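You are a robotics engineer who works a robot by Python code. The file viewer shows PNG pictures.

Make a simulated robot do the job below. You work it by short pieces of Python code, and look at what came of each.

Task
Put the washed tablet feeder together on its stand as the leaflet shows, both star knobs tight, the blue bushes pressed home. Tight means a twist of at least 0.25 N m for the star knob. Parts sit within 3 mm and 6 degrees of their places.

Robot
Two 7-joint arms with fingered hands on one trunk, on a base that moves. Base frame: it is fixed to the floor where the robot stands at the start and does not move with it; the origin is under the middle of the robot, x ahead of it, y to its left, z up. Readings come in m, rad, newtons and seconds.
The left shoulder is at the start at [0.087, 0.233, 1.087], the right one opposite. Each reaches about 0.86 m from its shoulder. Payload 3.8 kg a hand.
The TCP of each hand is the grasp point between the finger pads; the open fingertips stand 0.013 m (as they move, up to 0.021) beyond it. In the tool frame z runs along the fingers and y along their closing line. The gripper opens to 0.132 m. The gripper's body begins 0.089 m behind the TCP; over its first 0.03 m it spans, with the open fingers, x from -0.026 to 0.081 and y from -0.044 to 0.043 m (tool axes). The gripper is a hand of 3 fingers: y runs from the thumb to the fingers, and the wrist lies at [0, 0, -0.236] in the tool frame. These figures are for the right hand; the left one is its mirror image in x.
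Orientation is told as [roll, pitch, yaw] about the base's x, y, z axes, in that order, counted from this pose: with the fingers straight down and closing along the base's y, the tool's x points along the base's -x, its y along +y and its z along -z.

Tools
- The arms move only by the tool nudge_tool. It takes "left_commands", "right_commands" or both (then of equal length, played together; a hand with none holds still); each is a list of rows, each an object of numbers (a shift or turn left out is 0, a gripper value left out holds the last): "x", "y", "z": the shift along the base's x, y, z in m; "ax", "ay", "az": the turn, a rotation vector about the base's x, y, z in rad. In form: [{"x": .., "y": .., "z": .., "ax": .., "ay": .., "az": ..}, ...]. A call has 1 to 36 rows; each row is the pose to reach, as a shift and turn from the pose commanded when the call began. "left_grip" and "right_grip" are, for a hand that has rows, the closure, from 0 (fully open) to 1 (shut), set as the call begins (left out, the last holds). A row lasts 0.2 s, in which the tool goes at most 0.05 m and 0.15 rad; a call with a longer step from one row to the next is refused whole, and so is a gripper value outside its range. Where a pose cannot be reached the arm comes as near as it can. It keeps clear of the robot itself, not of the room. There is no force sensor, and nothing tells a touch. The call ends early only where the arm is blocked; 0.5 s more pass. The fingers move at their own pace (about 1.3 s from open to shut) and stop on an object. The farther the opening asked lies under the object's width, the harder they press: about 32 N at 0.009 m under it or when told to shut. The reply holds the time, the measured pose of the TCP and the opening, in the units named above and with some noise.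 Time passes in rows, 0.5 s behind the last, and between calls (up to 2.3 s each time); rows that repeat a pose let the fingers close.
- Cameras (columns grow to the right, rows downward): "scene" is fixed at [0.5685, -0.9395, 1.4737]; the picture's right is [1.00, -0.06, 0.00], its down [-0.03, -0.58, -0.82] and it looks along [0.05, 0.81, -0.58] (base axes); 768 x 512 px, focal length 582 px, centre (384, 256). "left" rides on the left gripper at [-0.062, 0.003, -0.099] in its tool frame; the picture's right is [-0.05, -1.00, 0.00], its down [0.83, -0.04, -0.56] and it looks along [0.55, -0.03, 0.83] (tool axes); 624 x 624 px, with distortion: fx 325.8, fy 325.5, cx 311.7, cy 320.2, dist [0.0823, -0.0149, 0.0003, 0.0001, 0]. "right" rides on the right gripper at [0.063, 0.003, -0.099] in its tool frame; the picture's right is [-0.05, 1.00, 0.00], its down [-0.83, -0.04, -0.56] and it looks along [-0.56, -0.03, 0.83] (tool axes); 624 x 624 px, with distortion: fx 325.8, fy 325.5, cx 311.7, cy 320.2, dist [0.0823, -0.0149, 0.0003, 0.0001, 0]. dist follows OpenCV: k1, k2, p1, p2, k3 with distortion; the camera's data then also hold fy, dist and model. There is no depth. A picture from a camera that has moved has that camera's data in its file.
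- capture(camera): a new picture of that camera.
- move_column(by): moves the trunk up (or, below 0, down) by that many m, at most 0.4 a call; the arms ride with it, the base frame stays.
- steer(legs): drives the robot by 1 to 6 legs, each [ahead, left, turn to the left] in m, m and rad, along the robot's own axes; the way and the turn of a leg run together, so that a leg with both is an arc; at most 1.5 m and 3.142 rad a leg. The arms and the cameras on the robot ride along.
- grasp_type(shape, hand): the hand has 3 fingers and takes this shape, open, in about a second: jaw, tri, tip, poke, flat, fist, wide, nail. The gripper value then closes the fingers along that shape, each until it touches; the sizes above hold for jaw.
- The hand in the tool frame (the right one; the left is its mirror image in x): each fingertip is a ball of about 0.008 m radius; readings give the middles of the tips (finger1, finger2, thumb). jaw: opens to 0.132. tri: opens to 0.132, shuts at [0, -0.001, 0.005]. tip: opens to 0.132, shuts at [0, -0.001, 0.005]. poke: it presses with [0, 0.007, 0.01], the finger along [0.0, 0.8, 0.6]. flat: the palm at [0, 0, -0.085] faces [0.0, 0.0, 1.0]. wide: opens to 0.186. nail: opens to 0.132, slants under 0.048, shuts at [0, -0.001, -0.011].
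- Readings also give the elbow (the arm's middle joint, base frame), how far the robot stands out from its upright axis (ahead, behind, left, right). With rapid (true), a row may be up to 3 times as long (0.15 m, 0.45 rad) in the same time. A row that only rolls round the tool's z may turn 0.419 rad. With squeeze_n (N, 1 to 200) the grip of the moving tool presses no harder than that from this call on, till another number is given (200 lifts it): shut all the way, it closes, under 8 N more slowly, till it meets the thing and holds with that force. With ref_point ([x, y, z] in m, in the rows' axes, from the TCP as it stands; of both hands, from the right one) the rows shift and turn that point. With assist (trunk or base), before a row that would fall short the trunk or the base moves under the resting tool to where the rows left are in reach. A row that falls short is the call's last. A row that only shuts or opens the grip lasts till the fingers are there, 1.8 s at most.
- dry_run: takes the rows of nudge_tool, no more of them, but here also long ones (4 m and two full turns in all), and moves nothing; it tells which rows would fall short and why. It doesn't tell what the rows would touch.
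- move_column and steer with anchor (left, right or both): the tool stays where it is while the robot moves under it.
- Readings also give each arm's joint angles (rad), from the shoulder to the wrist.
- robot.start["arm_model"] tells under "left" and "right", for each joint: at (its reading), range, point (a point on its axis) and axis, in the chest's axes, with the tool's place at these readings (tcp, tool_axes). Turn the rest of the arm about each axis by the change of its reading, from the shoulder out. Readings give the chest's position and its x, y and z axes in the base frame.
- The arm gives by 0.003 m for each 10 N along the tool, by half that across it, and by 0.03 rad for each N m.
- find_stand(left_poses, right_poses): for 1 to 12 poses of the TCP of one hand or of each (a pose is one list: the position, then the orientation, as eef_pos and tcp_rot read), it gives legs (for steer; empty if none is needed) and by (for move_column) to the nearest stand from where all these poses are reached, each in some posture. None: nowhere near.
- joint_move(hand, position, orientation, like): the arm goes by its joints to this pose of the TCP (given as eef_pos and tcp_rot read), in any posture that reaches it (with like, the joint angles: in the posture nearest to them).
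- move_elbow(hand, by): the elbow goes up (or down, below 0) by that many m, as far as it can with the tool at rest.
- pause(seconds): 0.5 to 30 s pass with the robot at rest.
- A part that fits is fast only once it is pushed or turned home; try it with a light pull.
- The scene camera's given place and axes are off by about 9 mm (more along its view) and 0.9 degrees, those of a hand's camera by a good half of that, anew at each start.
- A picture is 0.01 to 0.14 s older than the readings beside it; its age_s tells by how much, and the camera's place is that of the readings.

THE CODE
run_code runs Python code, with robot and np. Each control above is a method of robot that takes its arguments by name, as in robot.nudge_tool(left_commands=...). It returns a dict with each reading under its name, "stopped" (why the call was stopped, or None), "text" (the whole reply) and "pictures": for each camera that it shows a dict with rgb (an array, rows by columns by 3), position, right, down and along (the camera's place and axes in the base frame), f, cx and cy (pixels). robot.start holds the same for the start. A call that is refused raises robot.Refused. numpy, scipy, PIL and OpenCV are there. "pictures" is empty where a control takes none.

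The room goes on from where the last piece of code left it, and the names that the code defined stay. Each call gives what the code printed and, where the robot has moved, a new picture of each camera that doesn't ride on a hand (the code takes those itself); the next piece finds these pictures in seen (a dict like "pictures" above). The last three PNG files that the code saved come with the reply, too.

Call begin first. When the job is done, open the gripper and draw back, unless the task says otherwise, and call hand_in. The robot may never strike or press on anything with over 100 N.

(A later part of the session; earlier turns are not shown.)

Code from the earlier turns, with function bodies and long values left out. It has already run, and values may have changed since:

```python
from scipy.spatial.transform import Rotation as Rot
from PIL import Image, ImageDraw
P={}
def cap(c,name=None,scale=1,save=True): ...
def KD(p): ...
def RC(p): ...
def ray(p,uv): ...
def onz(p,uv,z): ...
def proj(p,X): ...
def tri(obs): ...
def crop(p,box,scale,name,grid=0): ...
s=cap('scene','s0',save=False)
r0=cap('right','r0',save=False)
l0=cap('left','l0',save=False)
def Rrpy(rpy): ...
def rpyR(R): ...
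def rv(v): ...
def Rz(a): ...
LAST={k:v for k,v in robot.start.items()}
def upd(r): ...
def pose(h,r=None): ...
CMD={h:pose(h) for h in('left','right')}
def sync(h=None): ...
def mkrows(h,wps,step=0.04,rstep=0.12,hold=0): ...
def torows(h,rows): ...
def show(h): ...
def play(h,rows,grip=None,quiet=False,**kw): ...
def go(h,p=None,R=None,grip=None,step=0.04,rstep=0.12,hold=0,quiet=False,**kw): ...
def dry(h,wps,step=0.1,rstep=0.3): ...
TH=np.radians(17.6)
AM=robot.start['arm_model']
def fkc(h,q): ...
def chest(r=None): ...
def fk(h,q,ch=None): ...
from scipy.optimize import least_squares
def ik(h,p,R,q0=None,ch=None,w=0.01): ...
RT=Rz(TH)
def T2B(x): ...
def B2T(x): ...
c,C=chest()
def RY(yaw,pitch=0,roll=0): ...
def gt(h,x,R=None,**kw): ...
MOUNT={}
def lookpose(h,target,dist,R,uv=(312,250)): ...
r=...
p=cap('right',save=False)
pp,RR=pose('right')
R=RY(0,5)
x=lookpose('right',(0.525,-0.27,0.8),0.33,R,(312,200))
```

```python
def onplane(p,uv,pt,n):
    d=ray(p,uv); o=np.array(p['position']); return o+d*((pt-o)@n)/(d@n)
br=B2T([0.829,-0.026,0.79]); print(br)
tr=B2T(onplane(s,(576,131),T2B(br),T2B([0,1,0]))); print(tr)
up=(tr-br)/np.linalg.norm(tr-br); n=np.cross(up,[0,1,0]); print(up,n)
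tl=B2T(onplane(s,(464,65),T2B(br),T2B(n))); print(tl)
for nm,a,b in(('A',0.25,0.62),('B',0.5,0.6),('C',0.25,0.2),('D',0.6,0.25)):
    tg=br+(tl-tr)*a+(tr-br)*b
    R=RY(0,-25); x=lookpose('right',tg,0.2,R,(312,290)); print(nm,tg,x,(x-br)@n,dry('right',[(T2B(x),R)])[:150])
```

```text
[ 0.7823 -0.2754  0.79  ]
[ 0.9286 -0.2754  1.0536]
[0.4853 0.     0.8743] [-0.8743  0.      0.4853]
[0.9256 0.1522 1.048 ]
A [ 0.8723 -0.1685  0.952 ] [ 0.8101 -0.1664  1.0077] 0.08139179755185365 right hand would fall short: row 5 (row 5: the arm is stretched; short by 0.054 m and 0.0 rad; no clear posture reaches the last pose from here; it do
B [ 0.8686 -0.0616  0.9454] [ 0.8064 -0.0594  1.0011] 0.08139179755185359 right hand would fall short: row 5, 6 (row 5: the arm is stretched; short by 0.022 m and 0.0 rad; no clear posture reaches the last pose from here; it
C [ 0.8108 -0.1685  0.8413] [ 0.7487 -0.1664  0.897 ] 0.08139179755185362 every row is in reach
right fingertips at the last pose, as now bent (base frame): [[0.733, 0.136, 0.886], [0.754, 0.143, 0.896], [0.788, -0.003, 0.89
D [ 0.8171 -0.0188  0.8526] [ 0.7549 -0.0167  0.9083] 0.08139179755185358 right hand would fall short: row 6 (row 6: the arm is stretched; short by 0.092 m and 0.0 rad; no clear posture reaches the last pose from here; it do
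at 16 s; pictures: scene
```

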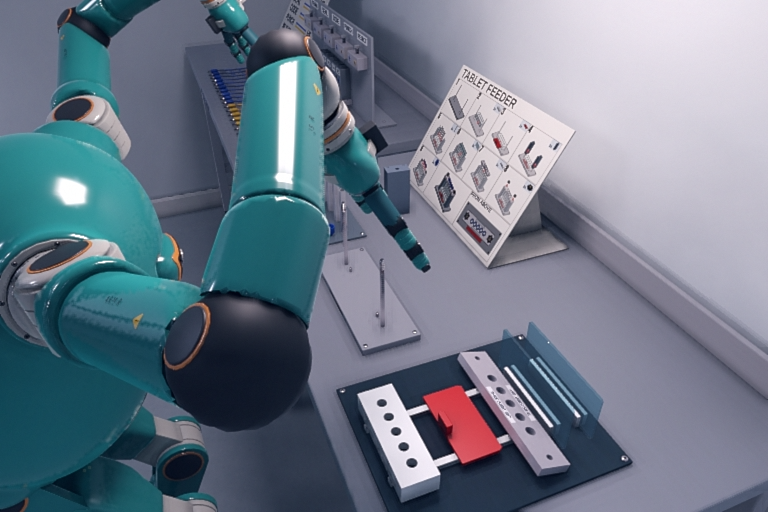

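```python
for nm,a,b in(('A',0.28,0.58),('B',0.55,0.6)):
    tg=br+(tl-tr)*a+(tr-br)*b
    R=RY(8,-48); x=lookpose('right',tg,0.2,R,(312,190)); t=dry('right',[(T2B(x),R)]); print(nm,tg,x,(x-br)@n,t[:150])
    if t.startswith('every'):
        gt('right',x,R); p=cap('right','lf'+nm,save=False)
        Image.fromarray(p['rgb']).crop((0,0,624,420)).rotate(180).resize((1560,1050),Image.BICUBIC).save('lf'+nm+'.png')
```

```text
A [ 0.8663 -0.1557  0.9413] [ 0.8092 -0.1643  1.0216] 0.08891926342900822 every row is in reach
right fingertips at the last pose, as now bent (base frame): [[0.785, 0.153, 1.008], [0.8, 0.16, 1.026], [0.856, 0.022, 1.018]]
right t 19.1 p [0.8201 0.0888 1.0245] rpy [-0.007 -0.835  0.449] err mm [-0.9  0.8  2.9] rot [-0.005  0.    -0.003] gap 0.1316 q [2.206, 0.332, -1.285, 0.817, 1.023, -1.154, -0.628]
B [ 0.8684 -0.0402  0.9451] [ 0.8113 -0.0488  1.0254] 0.0889192634290082 right hand would fall short: row 2 (row 2: the arm is stretched; short by 0.057 m and 0.0 rad; no clear posture reaches the last pose from here; it do
at 19 s; pictures: scene, lfA.png
```

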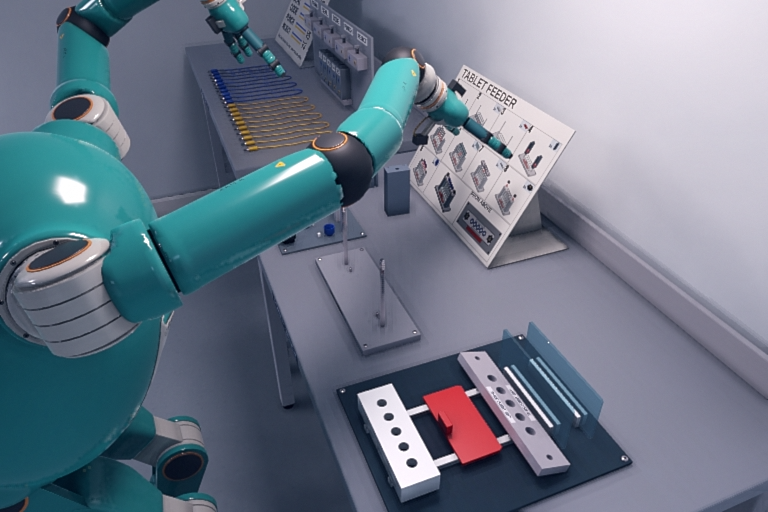

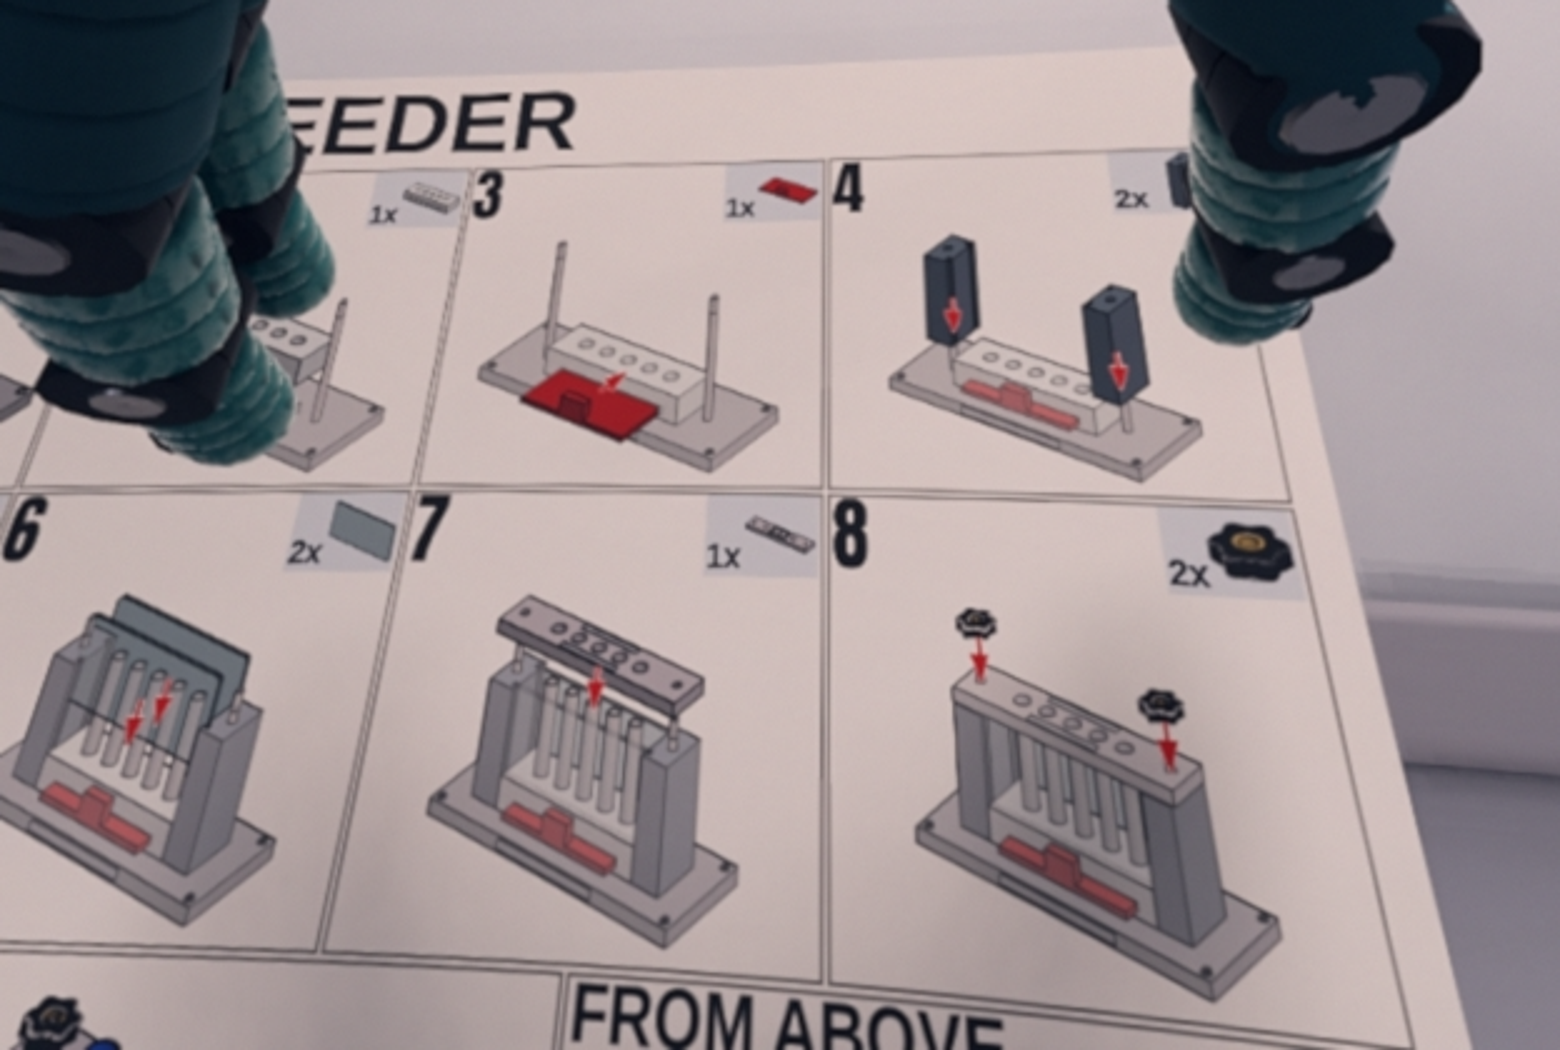

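```python
for nm,a,b,yaw,pit in(('B',0.62,0.6,32,-48),('C',0.5,0.2,25,-25)):
    tg=br+(tl-tr)*a+(tr-br)*b
    R=RY(yaw,pit); x=lookpose('right',tg,0.23,R,(312,200)); t=dry('right',[(T2B(x),R)]); print(nm,tg,x,(x-br)@n,t[:250])
    if t.startswith('every') and x[2]>0.96:
        gt('right',x,R); p=cap('right','lf'+nm,save=False)
        Image.fromarray(p['rgb']).crop((0,0,624,420)).rotate(180).resize((1560,1050),Image.BICUBIC).save('lf'+nm+'.png')
```

```text
B [ 0.8682 -0.0103  0.9447] [ 0.7946 -0.0562  1.0346] 0.10797621579617833 every row is in reach
right fingertips at the last pose, as now bent (base frame): [[0.715, 0.232, 1.021], [0.726, 0.244, 1.039], [0.834, 0.141, 1.031]]
right t 20.4 p [0.7728 0.1857 1.0345] rpy [-0.01  -0.836  0.87 ] err mm [-1.6 -1.  -0.1] rot [-0.006 -0.004 -0.003] gap 0.1316 q [2.262, 0.061, -1.089, 0.344, 1.255, -0.942, -1.307]
C [ 0.8101 -0.0616  0.84  ] [ 0.7695 -0.0805  0.9566] 0.09208347242701985 right hand would fall short: row 1, 2 (row 1: the arm is stretched; short by 0.031 m and 0.157 rad; no clear posture reaches the last pose from here; it does with the base 0.071 m ahead and 0.071 to the left; it does with the tool turned by [0.349, -
at 20 s; pictures: scene, lfB.png
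```

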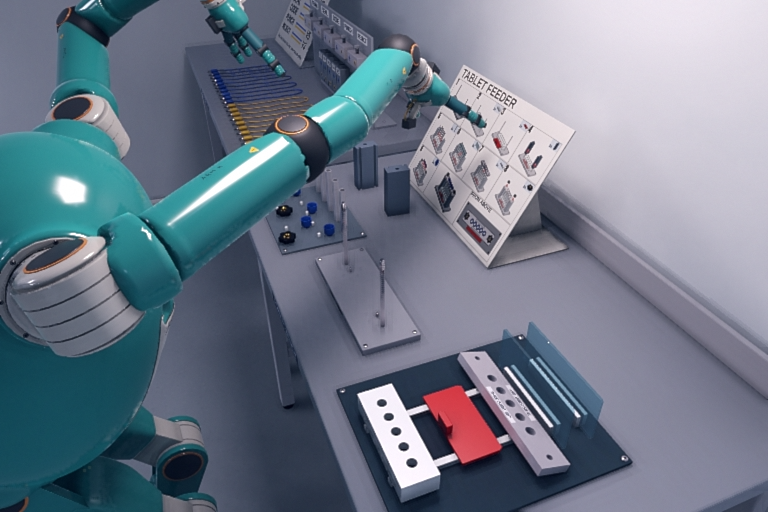

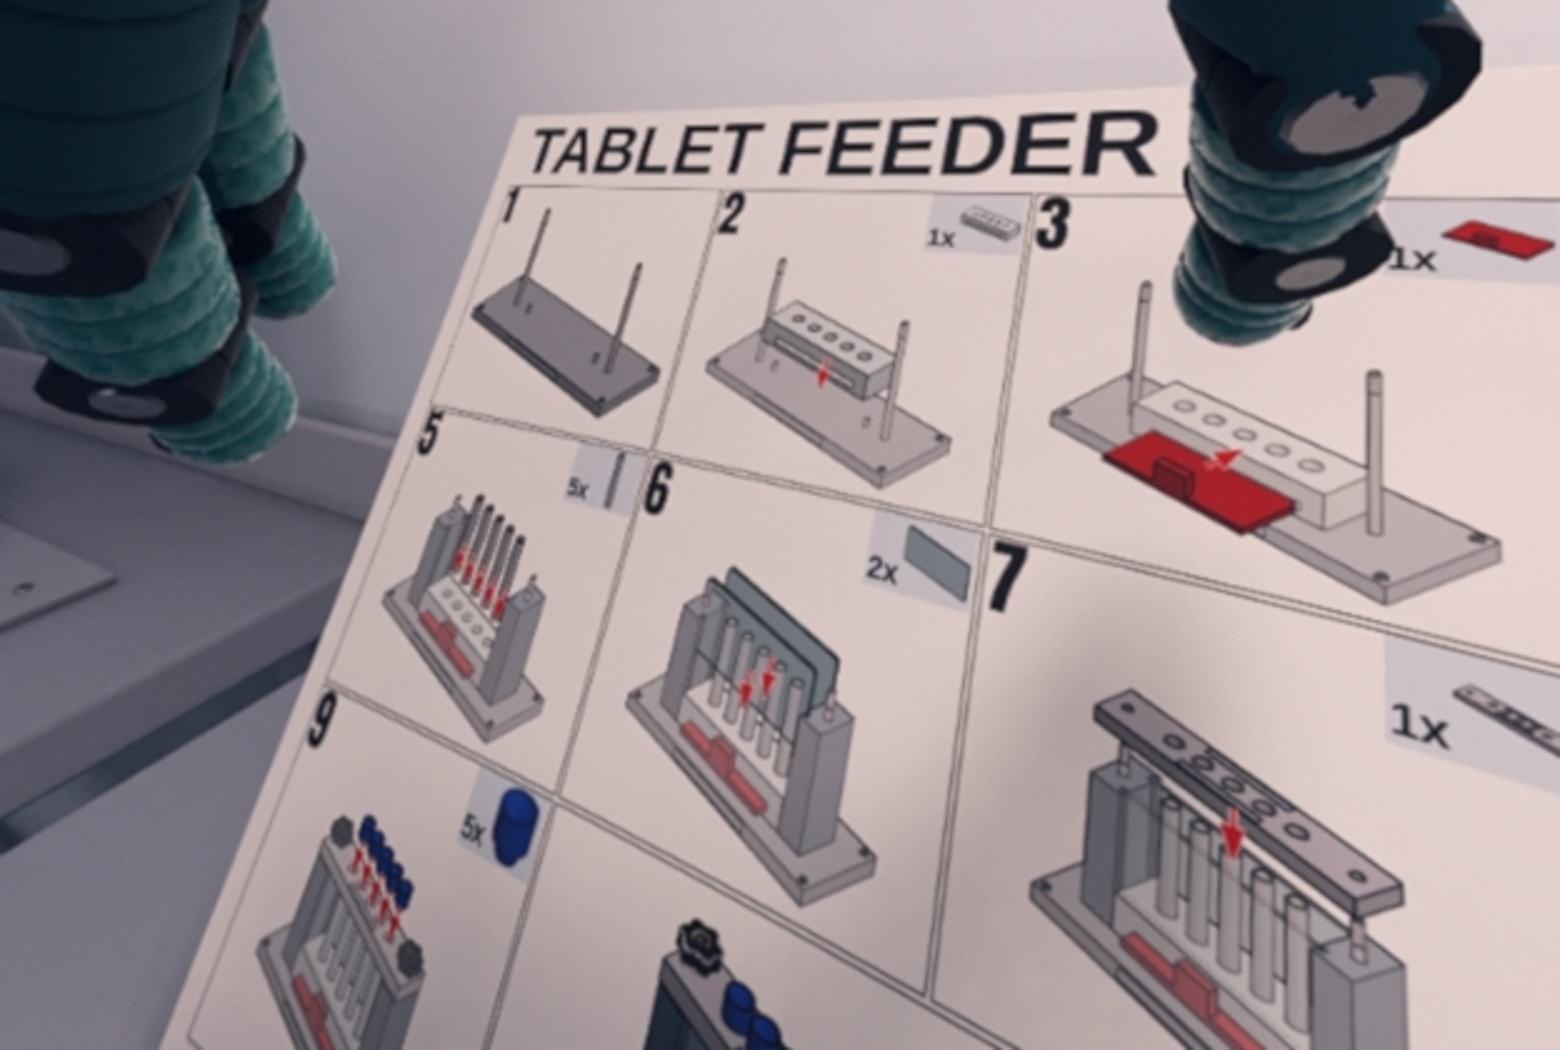

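```python
gt('right',(0.65,-0.2,1.06),RY(0,-25))
views=[('R1',0,0,0.3,(312,190)),('R2',90,0,0.3,(312,200)),('R3',-90,0,0.3,(312,200)),('R4',-140,0,0.32,(312,200))]
def capp(h,name,scale=1,save=True):
    p=cap(h,name,scale,save); p['h']=h; p['tcp']=pose(h); return p
def sheet(names,out,scale=1,cols=2):
    ims=[Image.fromarray(P[n]['rgb']) for n in names]; w,hh=ims[0].size
    S=Image.new('RGB',(w*cols,hh*((len(ims)+cols-1)//cols)))
    for i,im in enumerate(ims): S.paste(im,((i%cols)*w,(i//cols)*hh))
    S.resize((int(S.width*scale),int(S.height*scale)),Image.BICUBIC).save(out+'.png')
for nm,yaw,pit,d,uv in views:
    R=RY(yaw,pit); x=lookpose('right',(0.525,-0.27,0.8),d,R,uv); x[2]=max(x[2],0.99)
    t=dry('right',[(T2B(x),R)]); print(nm,x,t[:100])
    if t.startswith('every'):
        gt('right',x,R,hold=2); capp('right',nm,save=False)
sheet([v[0] for v in views if v[0] in P],'a',1.3)
```

```text
right t 22.1 p [0.6807 0.0063 1.06  ] rpy [ 0.    -0.436  0.306] err mm [0.7 0.4 0. ] rot [-0.     0.    -0.001] gap 0.1316 q [2.316, 0.522, -1.183, 1.239, 1.391, -1.686, -0.365]
R1 [ 0.5252 -0.2696  0.9945] every row is in reach
right fingertips at the last pose, as now bent (base frame): [[0.548, -0.031, 
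right t 23.9 p [ 0.5827 -0.0973  0.9974] rpy [-0.001  0.     0.312] err mm [0.6 0.9 2.9] rot [-0.001 -0.     0.005] gap 0.1316 q [2.18, 0.756, -1.169, 1.614, 1.815, -1.77, -0.185]
R2 [ 0.5242 -0.2777  0.9927] every row is in reach
right fingertips at the last pose, as now bent (base frame): [[0.517, -0.14, 0
right t 27.4 p [ 0.5852 -0.1067  0.9916] rpy [-0.001 -0.002  1.88 ] err mm [ 1.6 -0.5 -1.1] rot [ 0.002 -0.     0.002] gap 0.1316 q [2.171, 0.787, -1.185, 1.651, 1.819, -1.745, -1.756]
R3 [ 0.5258 -0.2623  0.9927] right hand would fall short: row 5, 6, 7, 8, 9, 10, 11 (row 5: joint 6, 7 at its end (1 is at the sh
R4 [ 0.5351 -0.2629  1.0121] right hand would fall short: row 5, 6, 7, 8 (row 5: joint 6, 7 at its end (1 is at the shoulder); sh
at 27 s; pictures: scene, a.png
```

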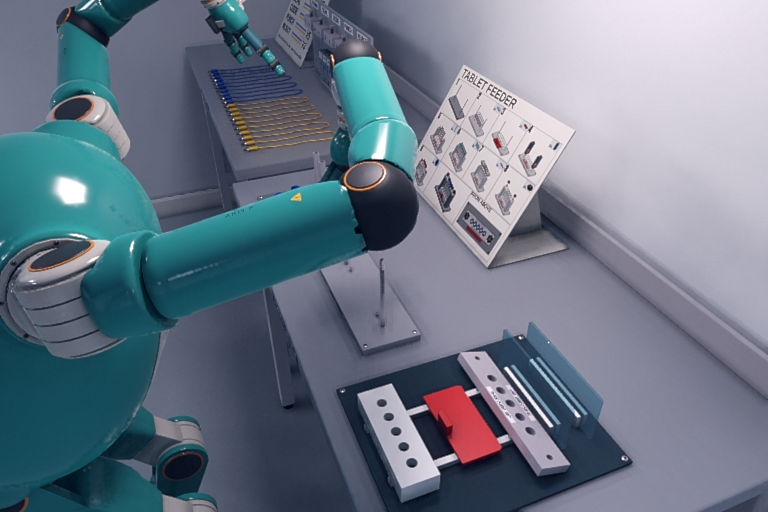

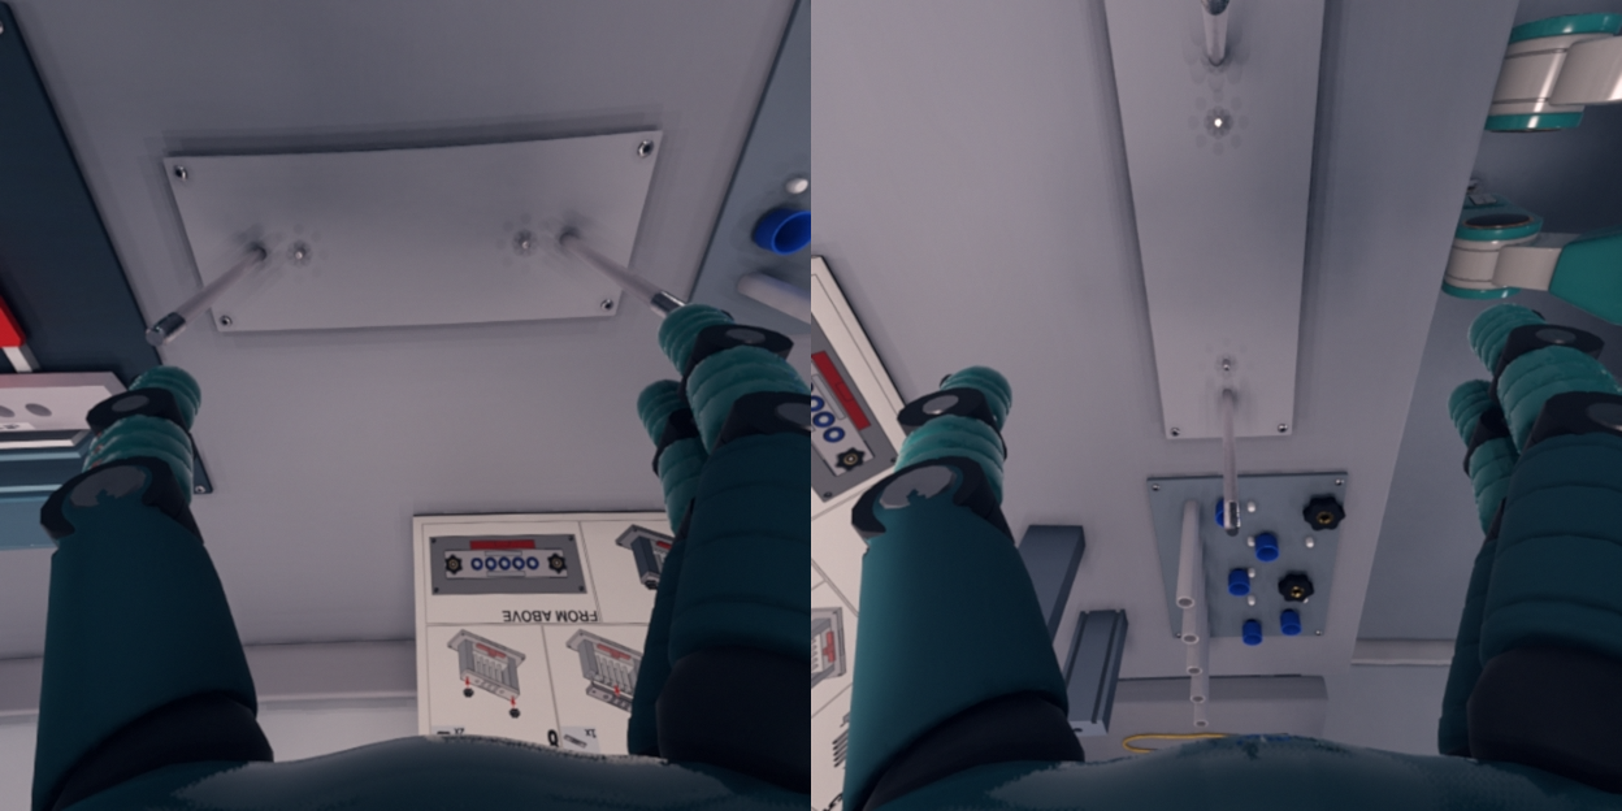

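```python
def view(h,nm,tg,yaw,pit,d,uv=(312,200),roll=0,zmin=0.99,via=None):
    R=RY(yaw,pit,roll); x=lookpose(h,tg,d,R,uv); x[2]=max(x[2],zmin)
    w=([(T2B((x+B2T(CMD[h][0]))/2),RY(via))] if via is not None else [])+[(T2B(x),R)]
    t=dry(h,w)
    if t.startswith('every'):
        play(h,mkrows(h,w,hold=2)); return capp(h,nm,save=False)
    print(nm,x,t[:300])
S0=(0.525,-0.27,0.8)
view('right','R5',S0,45,0,0.34,(312,210))
view('right','R6',S0,-40,0,0.34,(312,210))
view('right','R3',S0,-90,0,0.33,(312,260))
view('right','R4',S0,-145,0,0.34,(312,200))
sheet([n for n in('R5','R6','R3','R4') if n in P],'a',1.3)
```

```text
right t 29.4 p [ 0.5706 -0.1205  1.0286] rpy [ 0.002 -0.002  1.094] err mm [ 2.   0.4 -0.7] rot [0.003 0.001 0.001] gap 0.1316 q [2.271, 0.843, -1.203, 1.681, 1.925, -1.763, -0.951]
right t 32.5 p [ 0.5587 -0.0849  1.0279] rpy [-0.004  0.001 -0.388] err mm [ 0.   2.2 -1.4] rot [-0.003  0.002  0.003] gap 0.1316 q [2.41, 0.763, -1.395, 1.593, 2.014, -1.639, 0.499]
right t 34.7 p [ 0.5656 -0.033   1.0022] rpy [-0.004 -0.003 -1.269] err mm [ 0.4 -0.4 -1.8] rot [-0.004  0.003 -0.005] gap 0.1316 q [2.47, 0.6, -1.546, 1.403, 2.059, -1.536, 1.3]
right t 36.7 p [ 0.594  -0.0859  1.0312] rpy [-0.002  0.002 -2.226] err mm [ 0.6 -0.  -0.4] rot [ 0.003  0.    -0.002] gap 0.1316 q [2.581, 0.768, -1.686, 1.487, 2.168, -1.501, 2.14]
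at 37 s; pictures: scene, a.png
```

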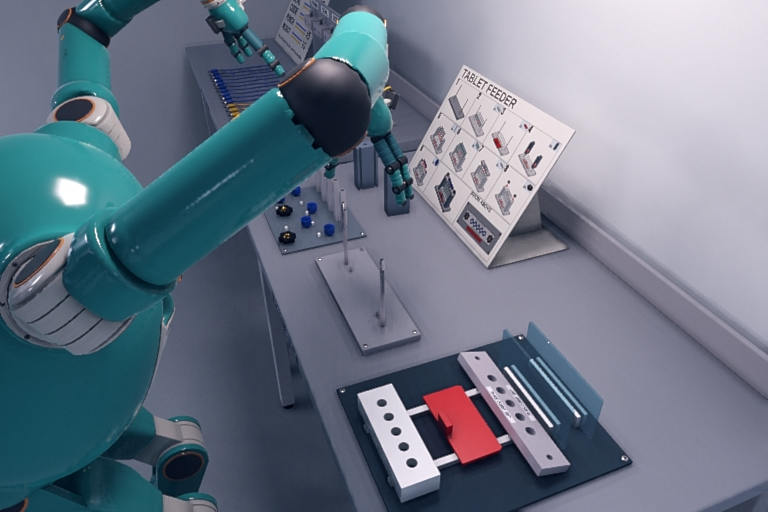

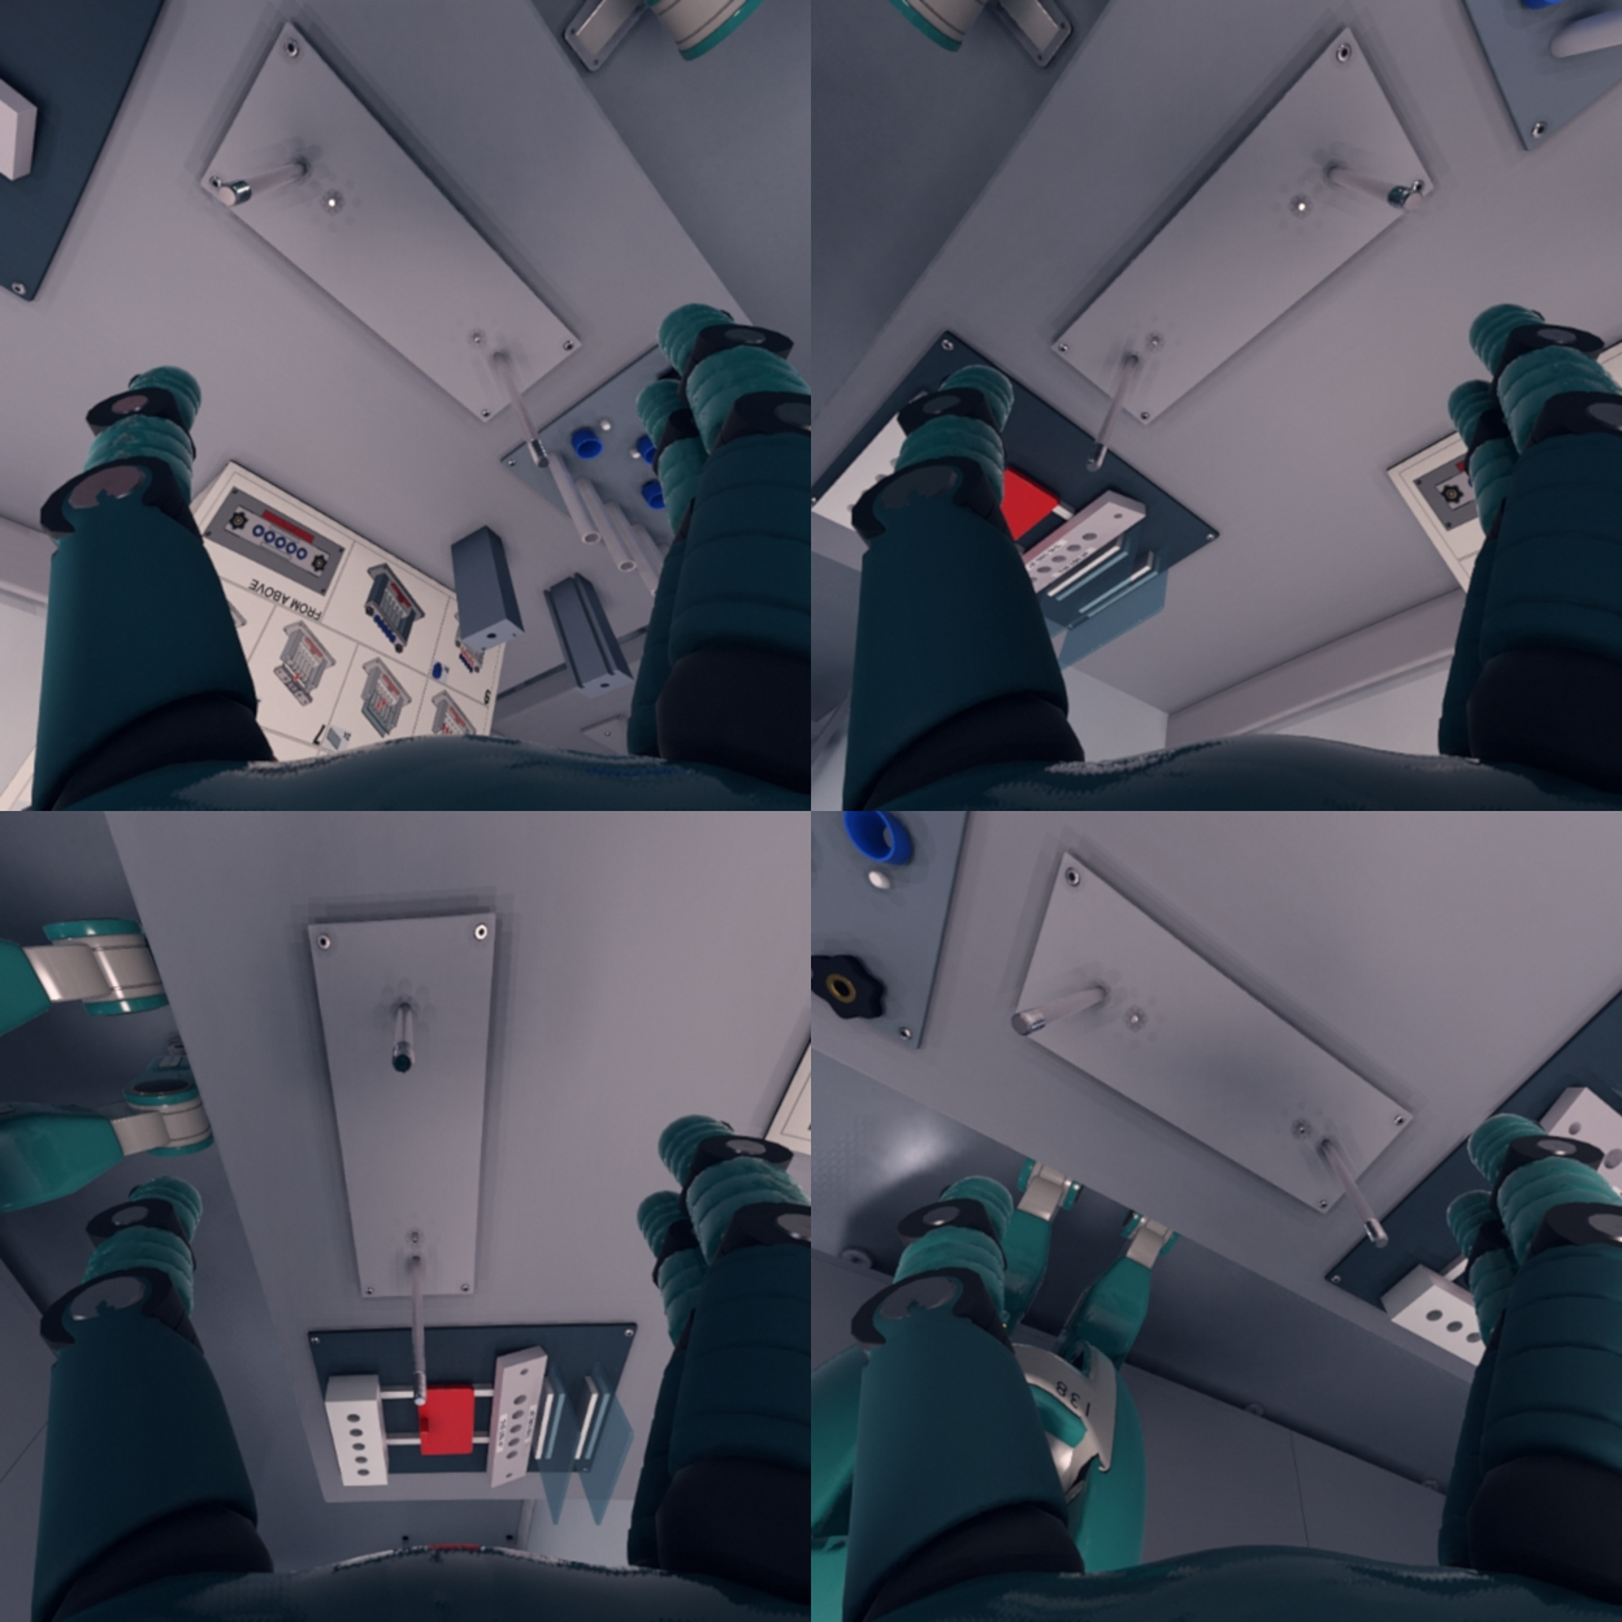

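```python
view('right','T1',(0.57,-0.6,0.8),-90,0,0.33,(312,230),zmin=0.99)
view('right','T2',(0.50,-0.6,0.8),0,0,0.28,(312,200),zmin=0.96)
view('right','T3',(0.66,-0.6,0.8),0,0,0.28,(312,170),zmin=0.96)
view('right','T4',(0.57,-0.6,0.8),90,0,0.33,(312,200),zmin=0.96)
sheet([n for n in('T1','T2','T3','T4') if n in P],'a',1.3)
```

```text
right t 38.9 p [ 0.7144 -0.3583  1.0137] rpy [-0.002  0.002 -1.264] err mm [-0.3  1.3 -0.6] rot [ 0.001  0.003 -0.   ] gap 0.1316 q [2.372, 1.433, -1.63, 1.627, 1.957, -1.658, 0.684]
right t 42.2 p [ 0.6544 -0.4202  0.9718] rpy [ 0.003 -0.003  0.314] err mm [-0.6  0.9 -1.4] rot [ 0.004 -0.002  0.007] gap 0.1316 q [2.18, 1.712, -1.48, 1.963, 1.904, -1.614, -0.843]
right t 43.8 p [ 0.8292 -0.3644  0.975 ] rpy [ 0.003 -0.001  0.308] err mm [ 0.8  2.8 -2.6] rot [ 0.003 -0.     0.001] gap 0.1316 q [2.192, 1.173, -1.585, 1.038, 1.871, -1.646, -1.237]
right t 47.1 p [ 0.728  -0.4134  1.0209] rpy [-0.003 -0.001  1.878] err mm [-0.1  0.5 -0.9] rot [ 0.002 -0.003  0.   ] gap 0.1316 q [2.213, 1.527, -1.421, 1.576, 1.883, -1.765, -2.574]
at 47 s; pictures: scene, a.png
```

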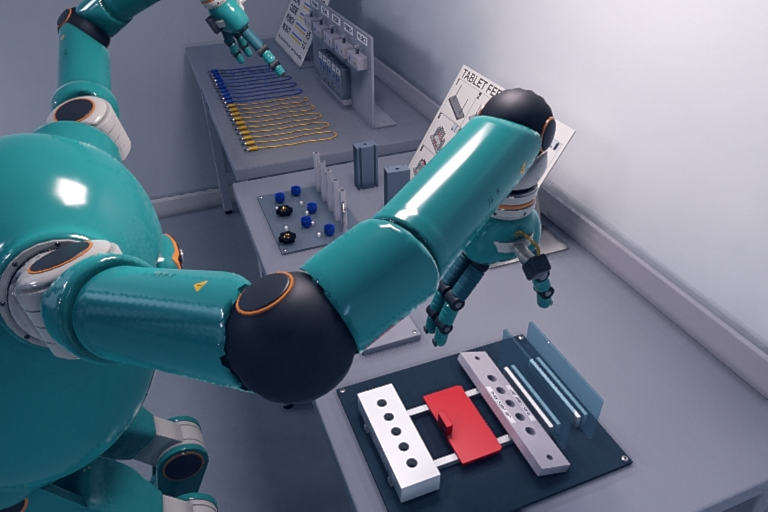

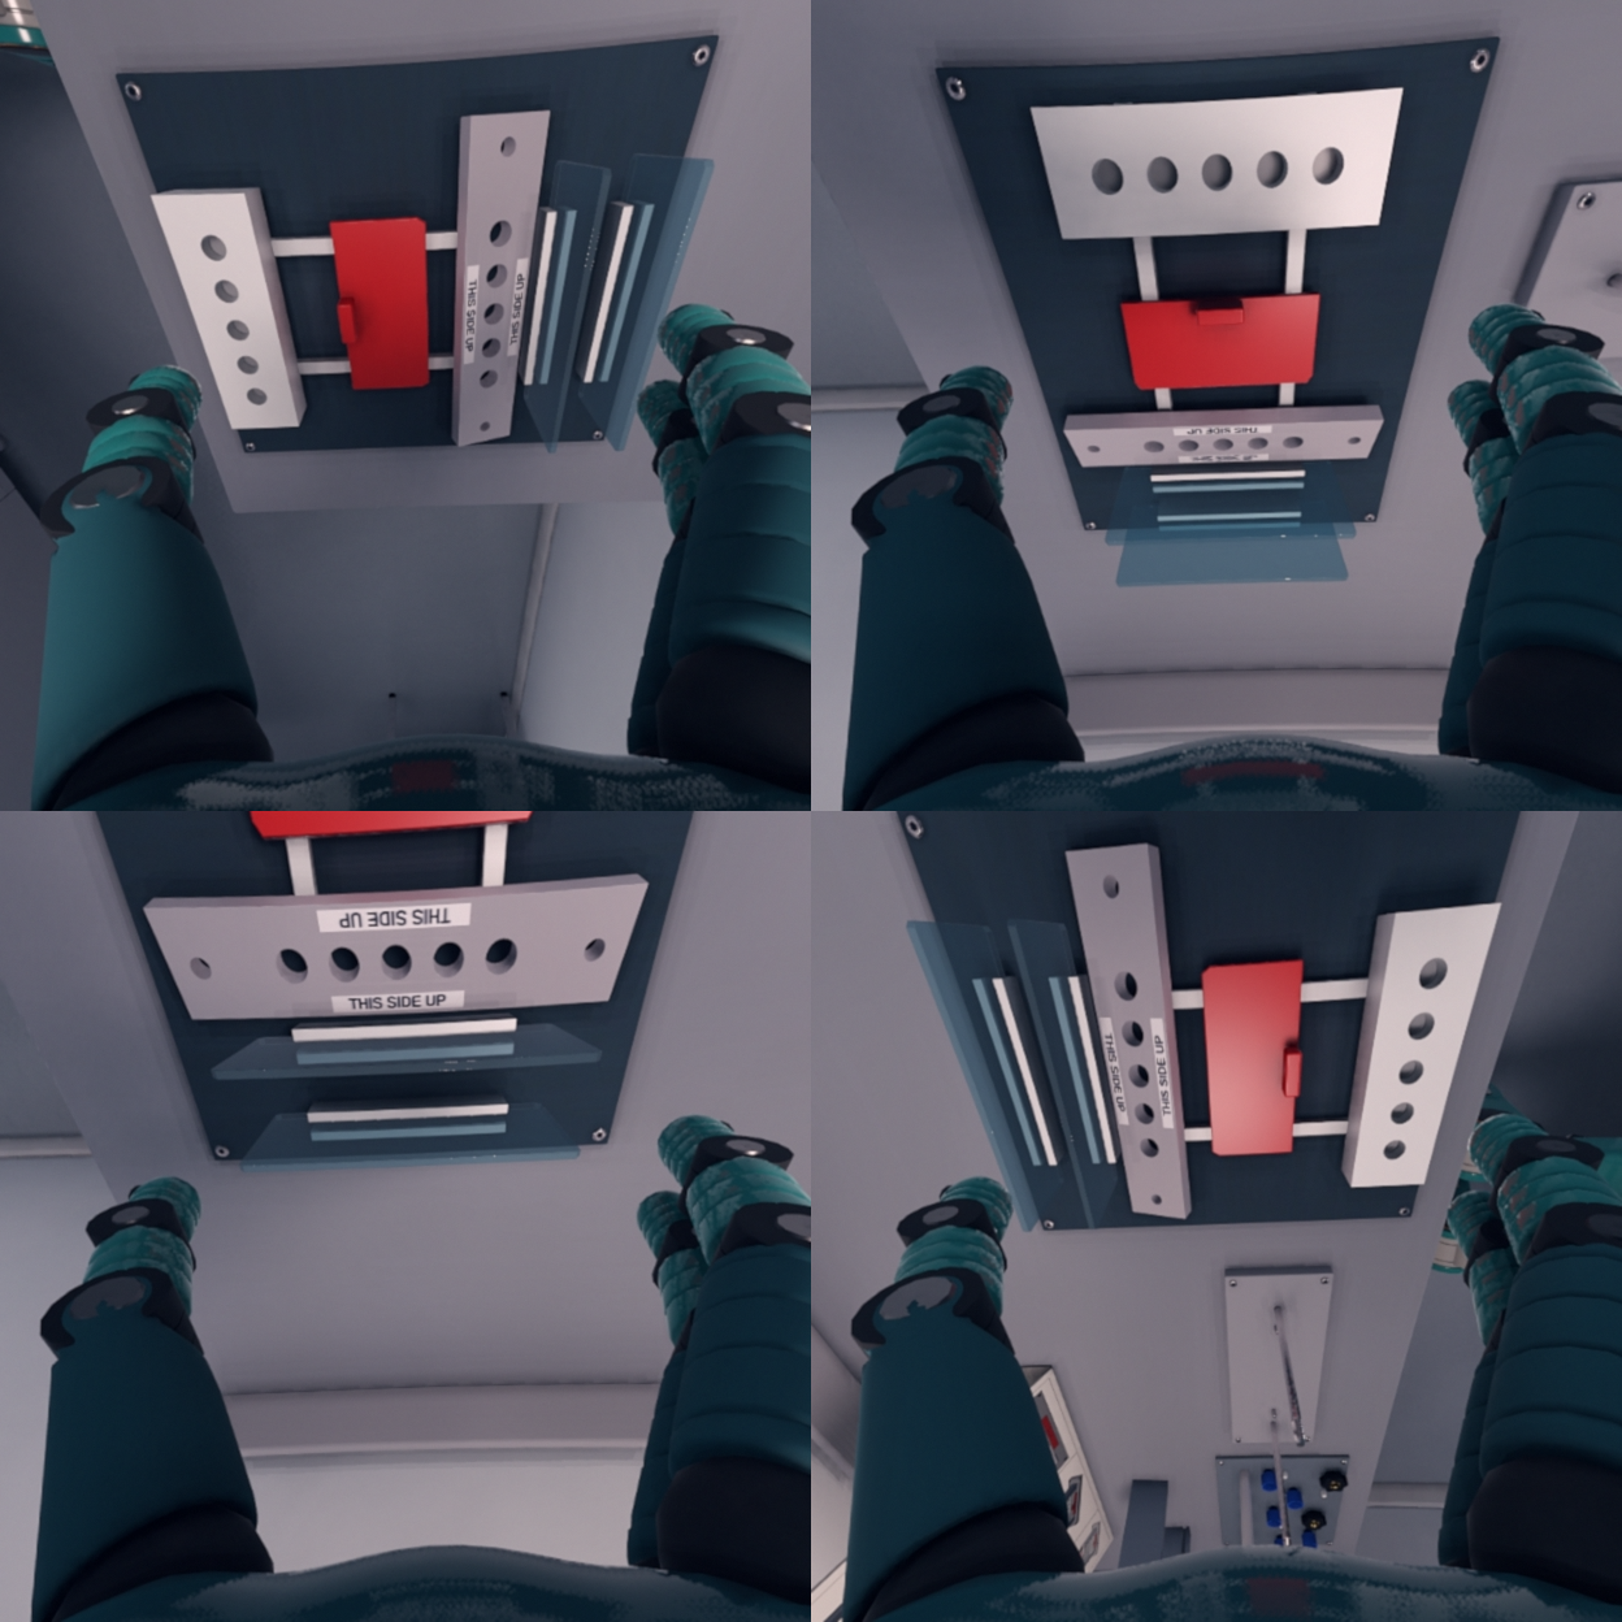

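```python
gt('right',(0.52,-0.65,1.02),RY(0))
print(B2T(CMD['left'][0]))
gt('left',(0.52,0.05,1.06),RY(0,-10))
view('left','L1',(0.5,0.04,0.8),0,0,0.32,(312,200),zmin=1.0)
view('left','L2',(0.5,0.04,0.8),-90,0,0.32,(312,200),zmin=1.0)
view('left','L3',S0,-60,0,0.34,(312,200),zmin=1.0)
view('left','L4',S0,0,0,0.33,(312,190),zmin=1.0)
sheet([n for n in('L1','L2','L3','L4') if n in P],'a',1.3)
```

```text
right t 50.3 p [ 0.6932 -0.4616  1.0184] rpy [ 0.    -0.001  0.303] err mm [ 1.   0.7 -1.6] rot [ 0.    -0.001 -0.004] gap 0.1316 q [2.265, 1.709, -1.489, 1.733, 1.911, -1.754, -1.028]
[0.4659 0.1627 1.1182]
left t 51.6 p [0.4824 0.2052 1.0609] rpy [ 0.009 -0.168  0.309] err mm [1.9 0.3 0.9] rot [0.006 0.009 0.003] gap 0.1322 q [2.121, 1.6, -1.119, 1.895, -1.281, 1.778, -0.733]
left t 52.4 p [0.477  0.1971 1.0133] rpy [-0.002  0.006  0.309] err mm [0.9 3.  0.3] rot [-0.004  0.005  0.002] gap 0.1322 q [2.04, 1.538, -1.161, 1.852, -1.232, 1.792, -0.733]
left t 55.7 p [0.4704 0.178  1.0128] rpy [ 0.003  0.004 -1.266] err mm [ 1.1  0.2 -0.2] rot [ 0.005 -0.002 -0.002] gap 0.1322 q [1.967, 1.52, -1.051, 1.92, -1.236, 1.813, -2.224]
left t 57.9 p [ 0.5975 -0.1074  1.0336] rpy [-0.001  0.    -0.741] err mm [1.9 1.7 1.1] rot [-0.001  0.001 -0.001] gap 0.1322 q [2.29, 0.641, -1.22, 1.415, -1.279, 1.777, -1.295]
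left t 60.2 p [ 0.588  -0.0956  1.0252] rpy [ 0.    -0.003  0.308] err mm [0.3 0.4 0.5] rot [ 0.001 -0.003  0.001] gap 0.1322 q [2.361, 0.717, -1.339, 1.494, -1.196, 1.691, -0.253]
at 60 s; pictures: scene, a.png
```

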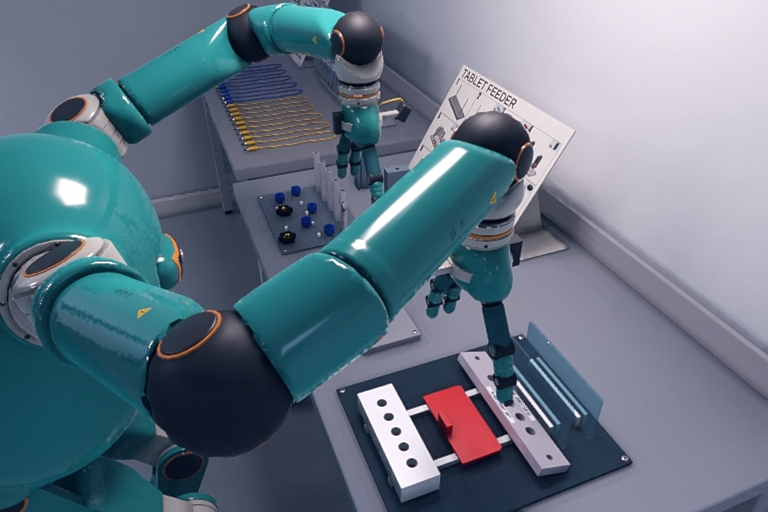

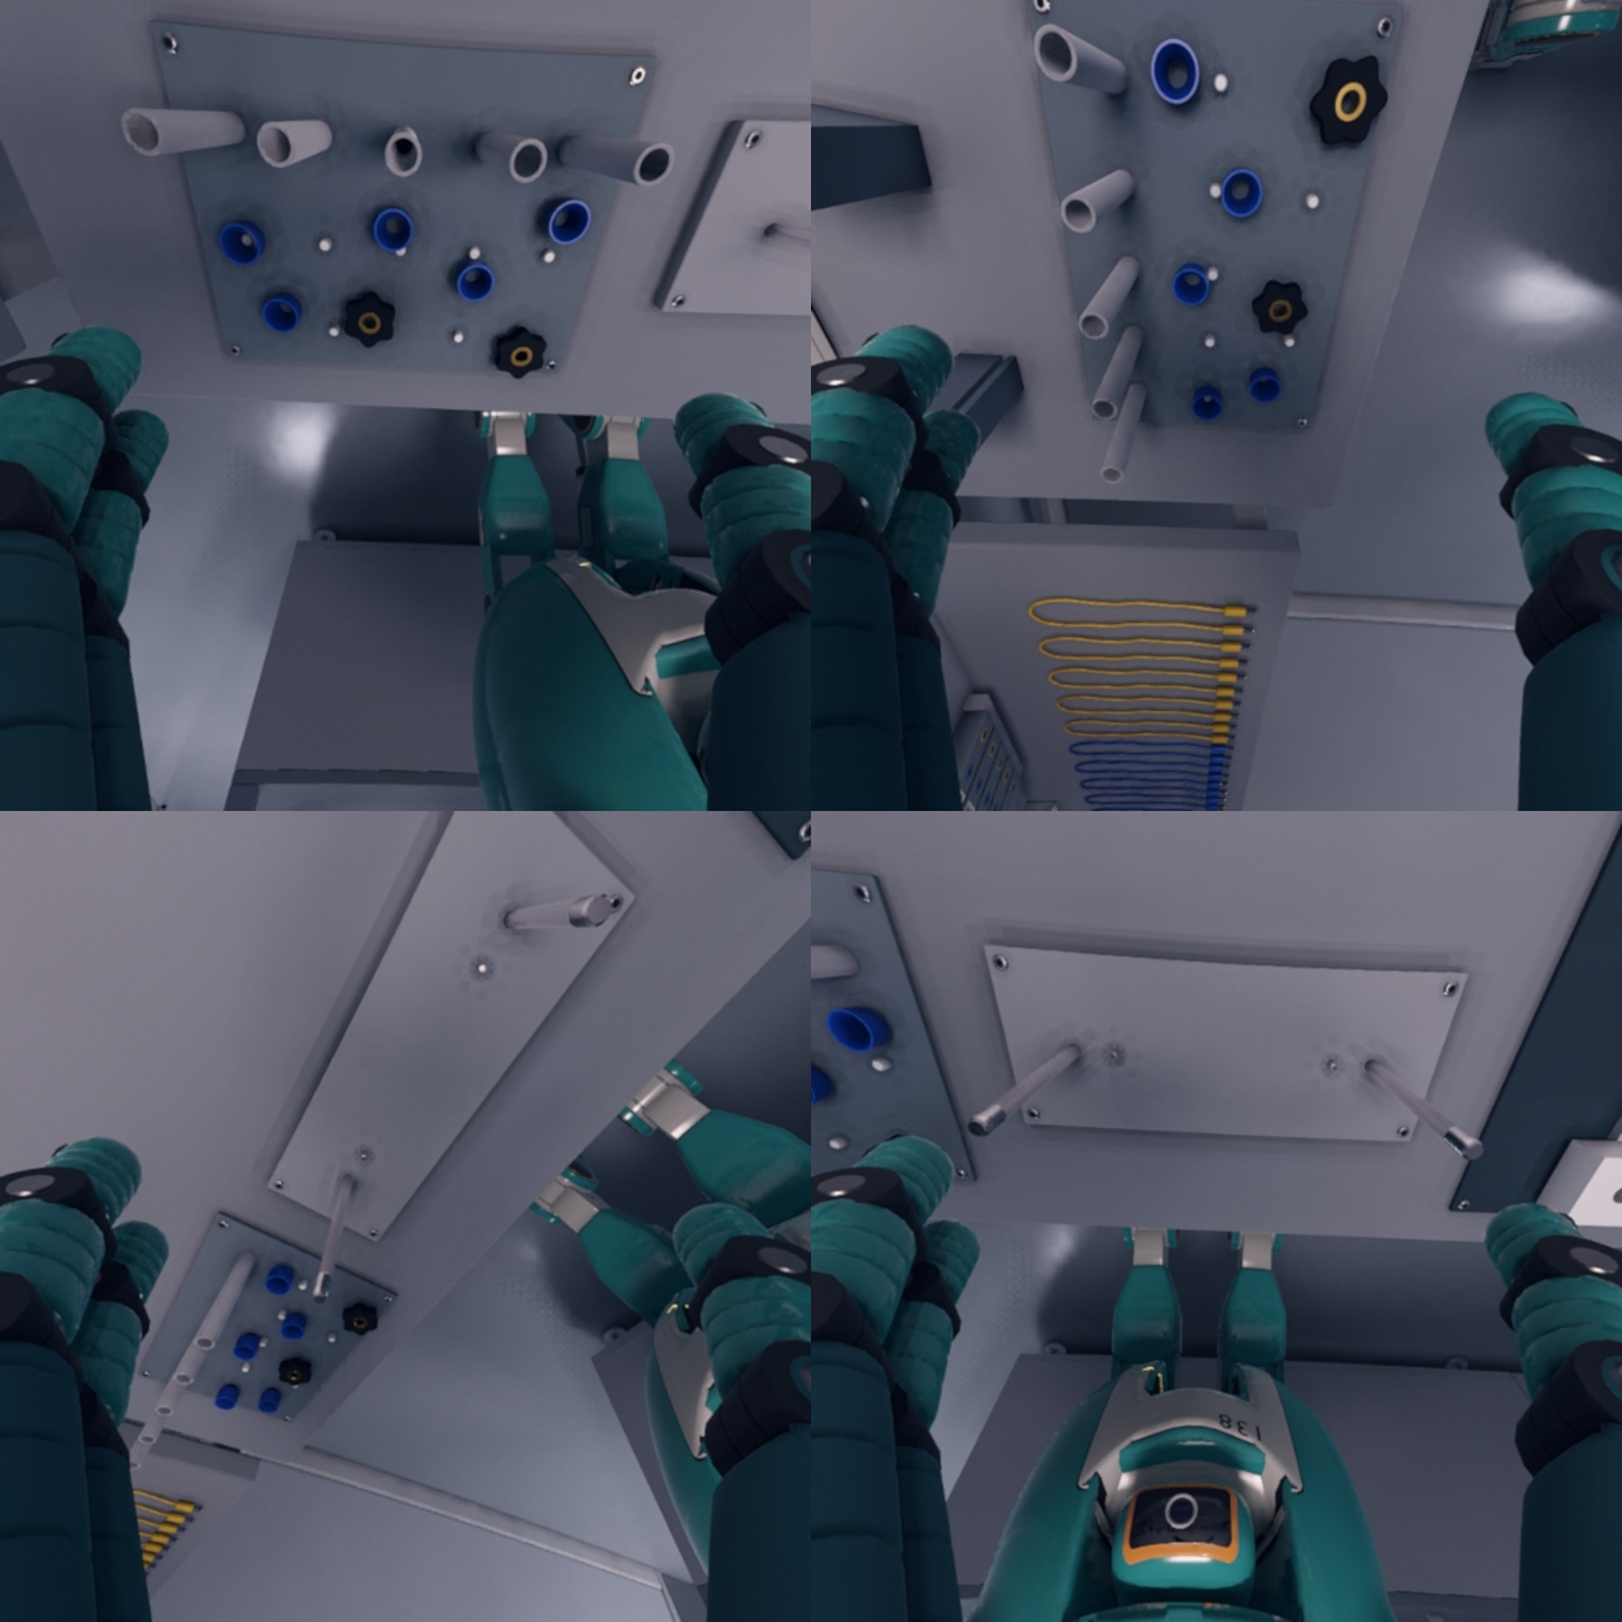

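```python
view('left','L5',S0,90,0,0.33,(312,250),zmin=1.0)
view('left','L6',S0,145,0,0.34,(312,200),zmin=1.0)
view('left','L7',(0.6,0.05,0.8),140,0,0.34,(312,200),zmin=1.0)
view('left','L8',(0.55,0.04,0.8),90,0,0.33,(312,220),zmin=1.0)
sheet([n for n in('L5','L6','L7','L8') if n in P],'b',1.3)
```

```text
left t 63.6 p [ 0.561  -0.0436  1.0097] rpy [0.   0.   1.88] err mm [ 0.1 -0.3  0.9] rot [-0.     0.     0.002] gap 0.1322 q [2.429, 0.911, -1.536, 1.689, -1.107, 1.539, 1.264]
left t 65.6 p [ 0.5672 -0.0954  1.0319] rpy [0.002 0.    2.841] err mm [ 1.8 -0.6 -0.6] rot [-0.002  0.001  0.003] gap 0.1322 q [2.595, 0.773, -1.66, 1.578, -0.965, 1.487, 2.22]
left t 68.0 p [0.5376 0.2337 1.0336] rpy [0.006 0.003 2.747] err mm [-2.9 -0.7  1.1] rot [-0.007 -0.    -0.004] gap 0.1322 q [2.496, 1.407, -1.778, 1.506, -1.134, 1.663, 1.438]
left t 70.1 p [0.5012 0.2346 1.0192] rpy [-0.002  0.003  1.877] err mm [0.8 0.  1.1] rot [-0.002 -0.003 -0.001] gap 0.1322 q [2.443, 1.534, -1.705, 1.688, -1.173, 1.66, 0.632]
at 70 s; pictures: scene, b.png
```

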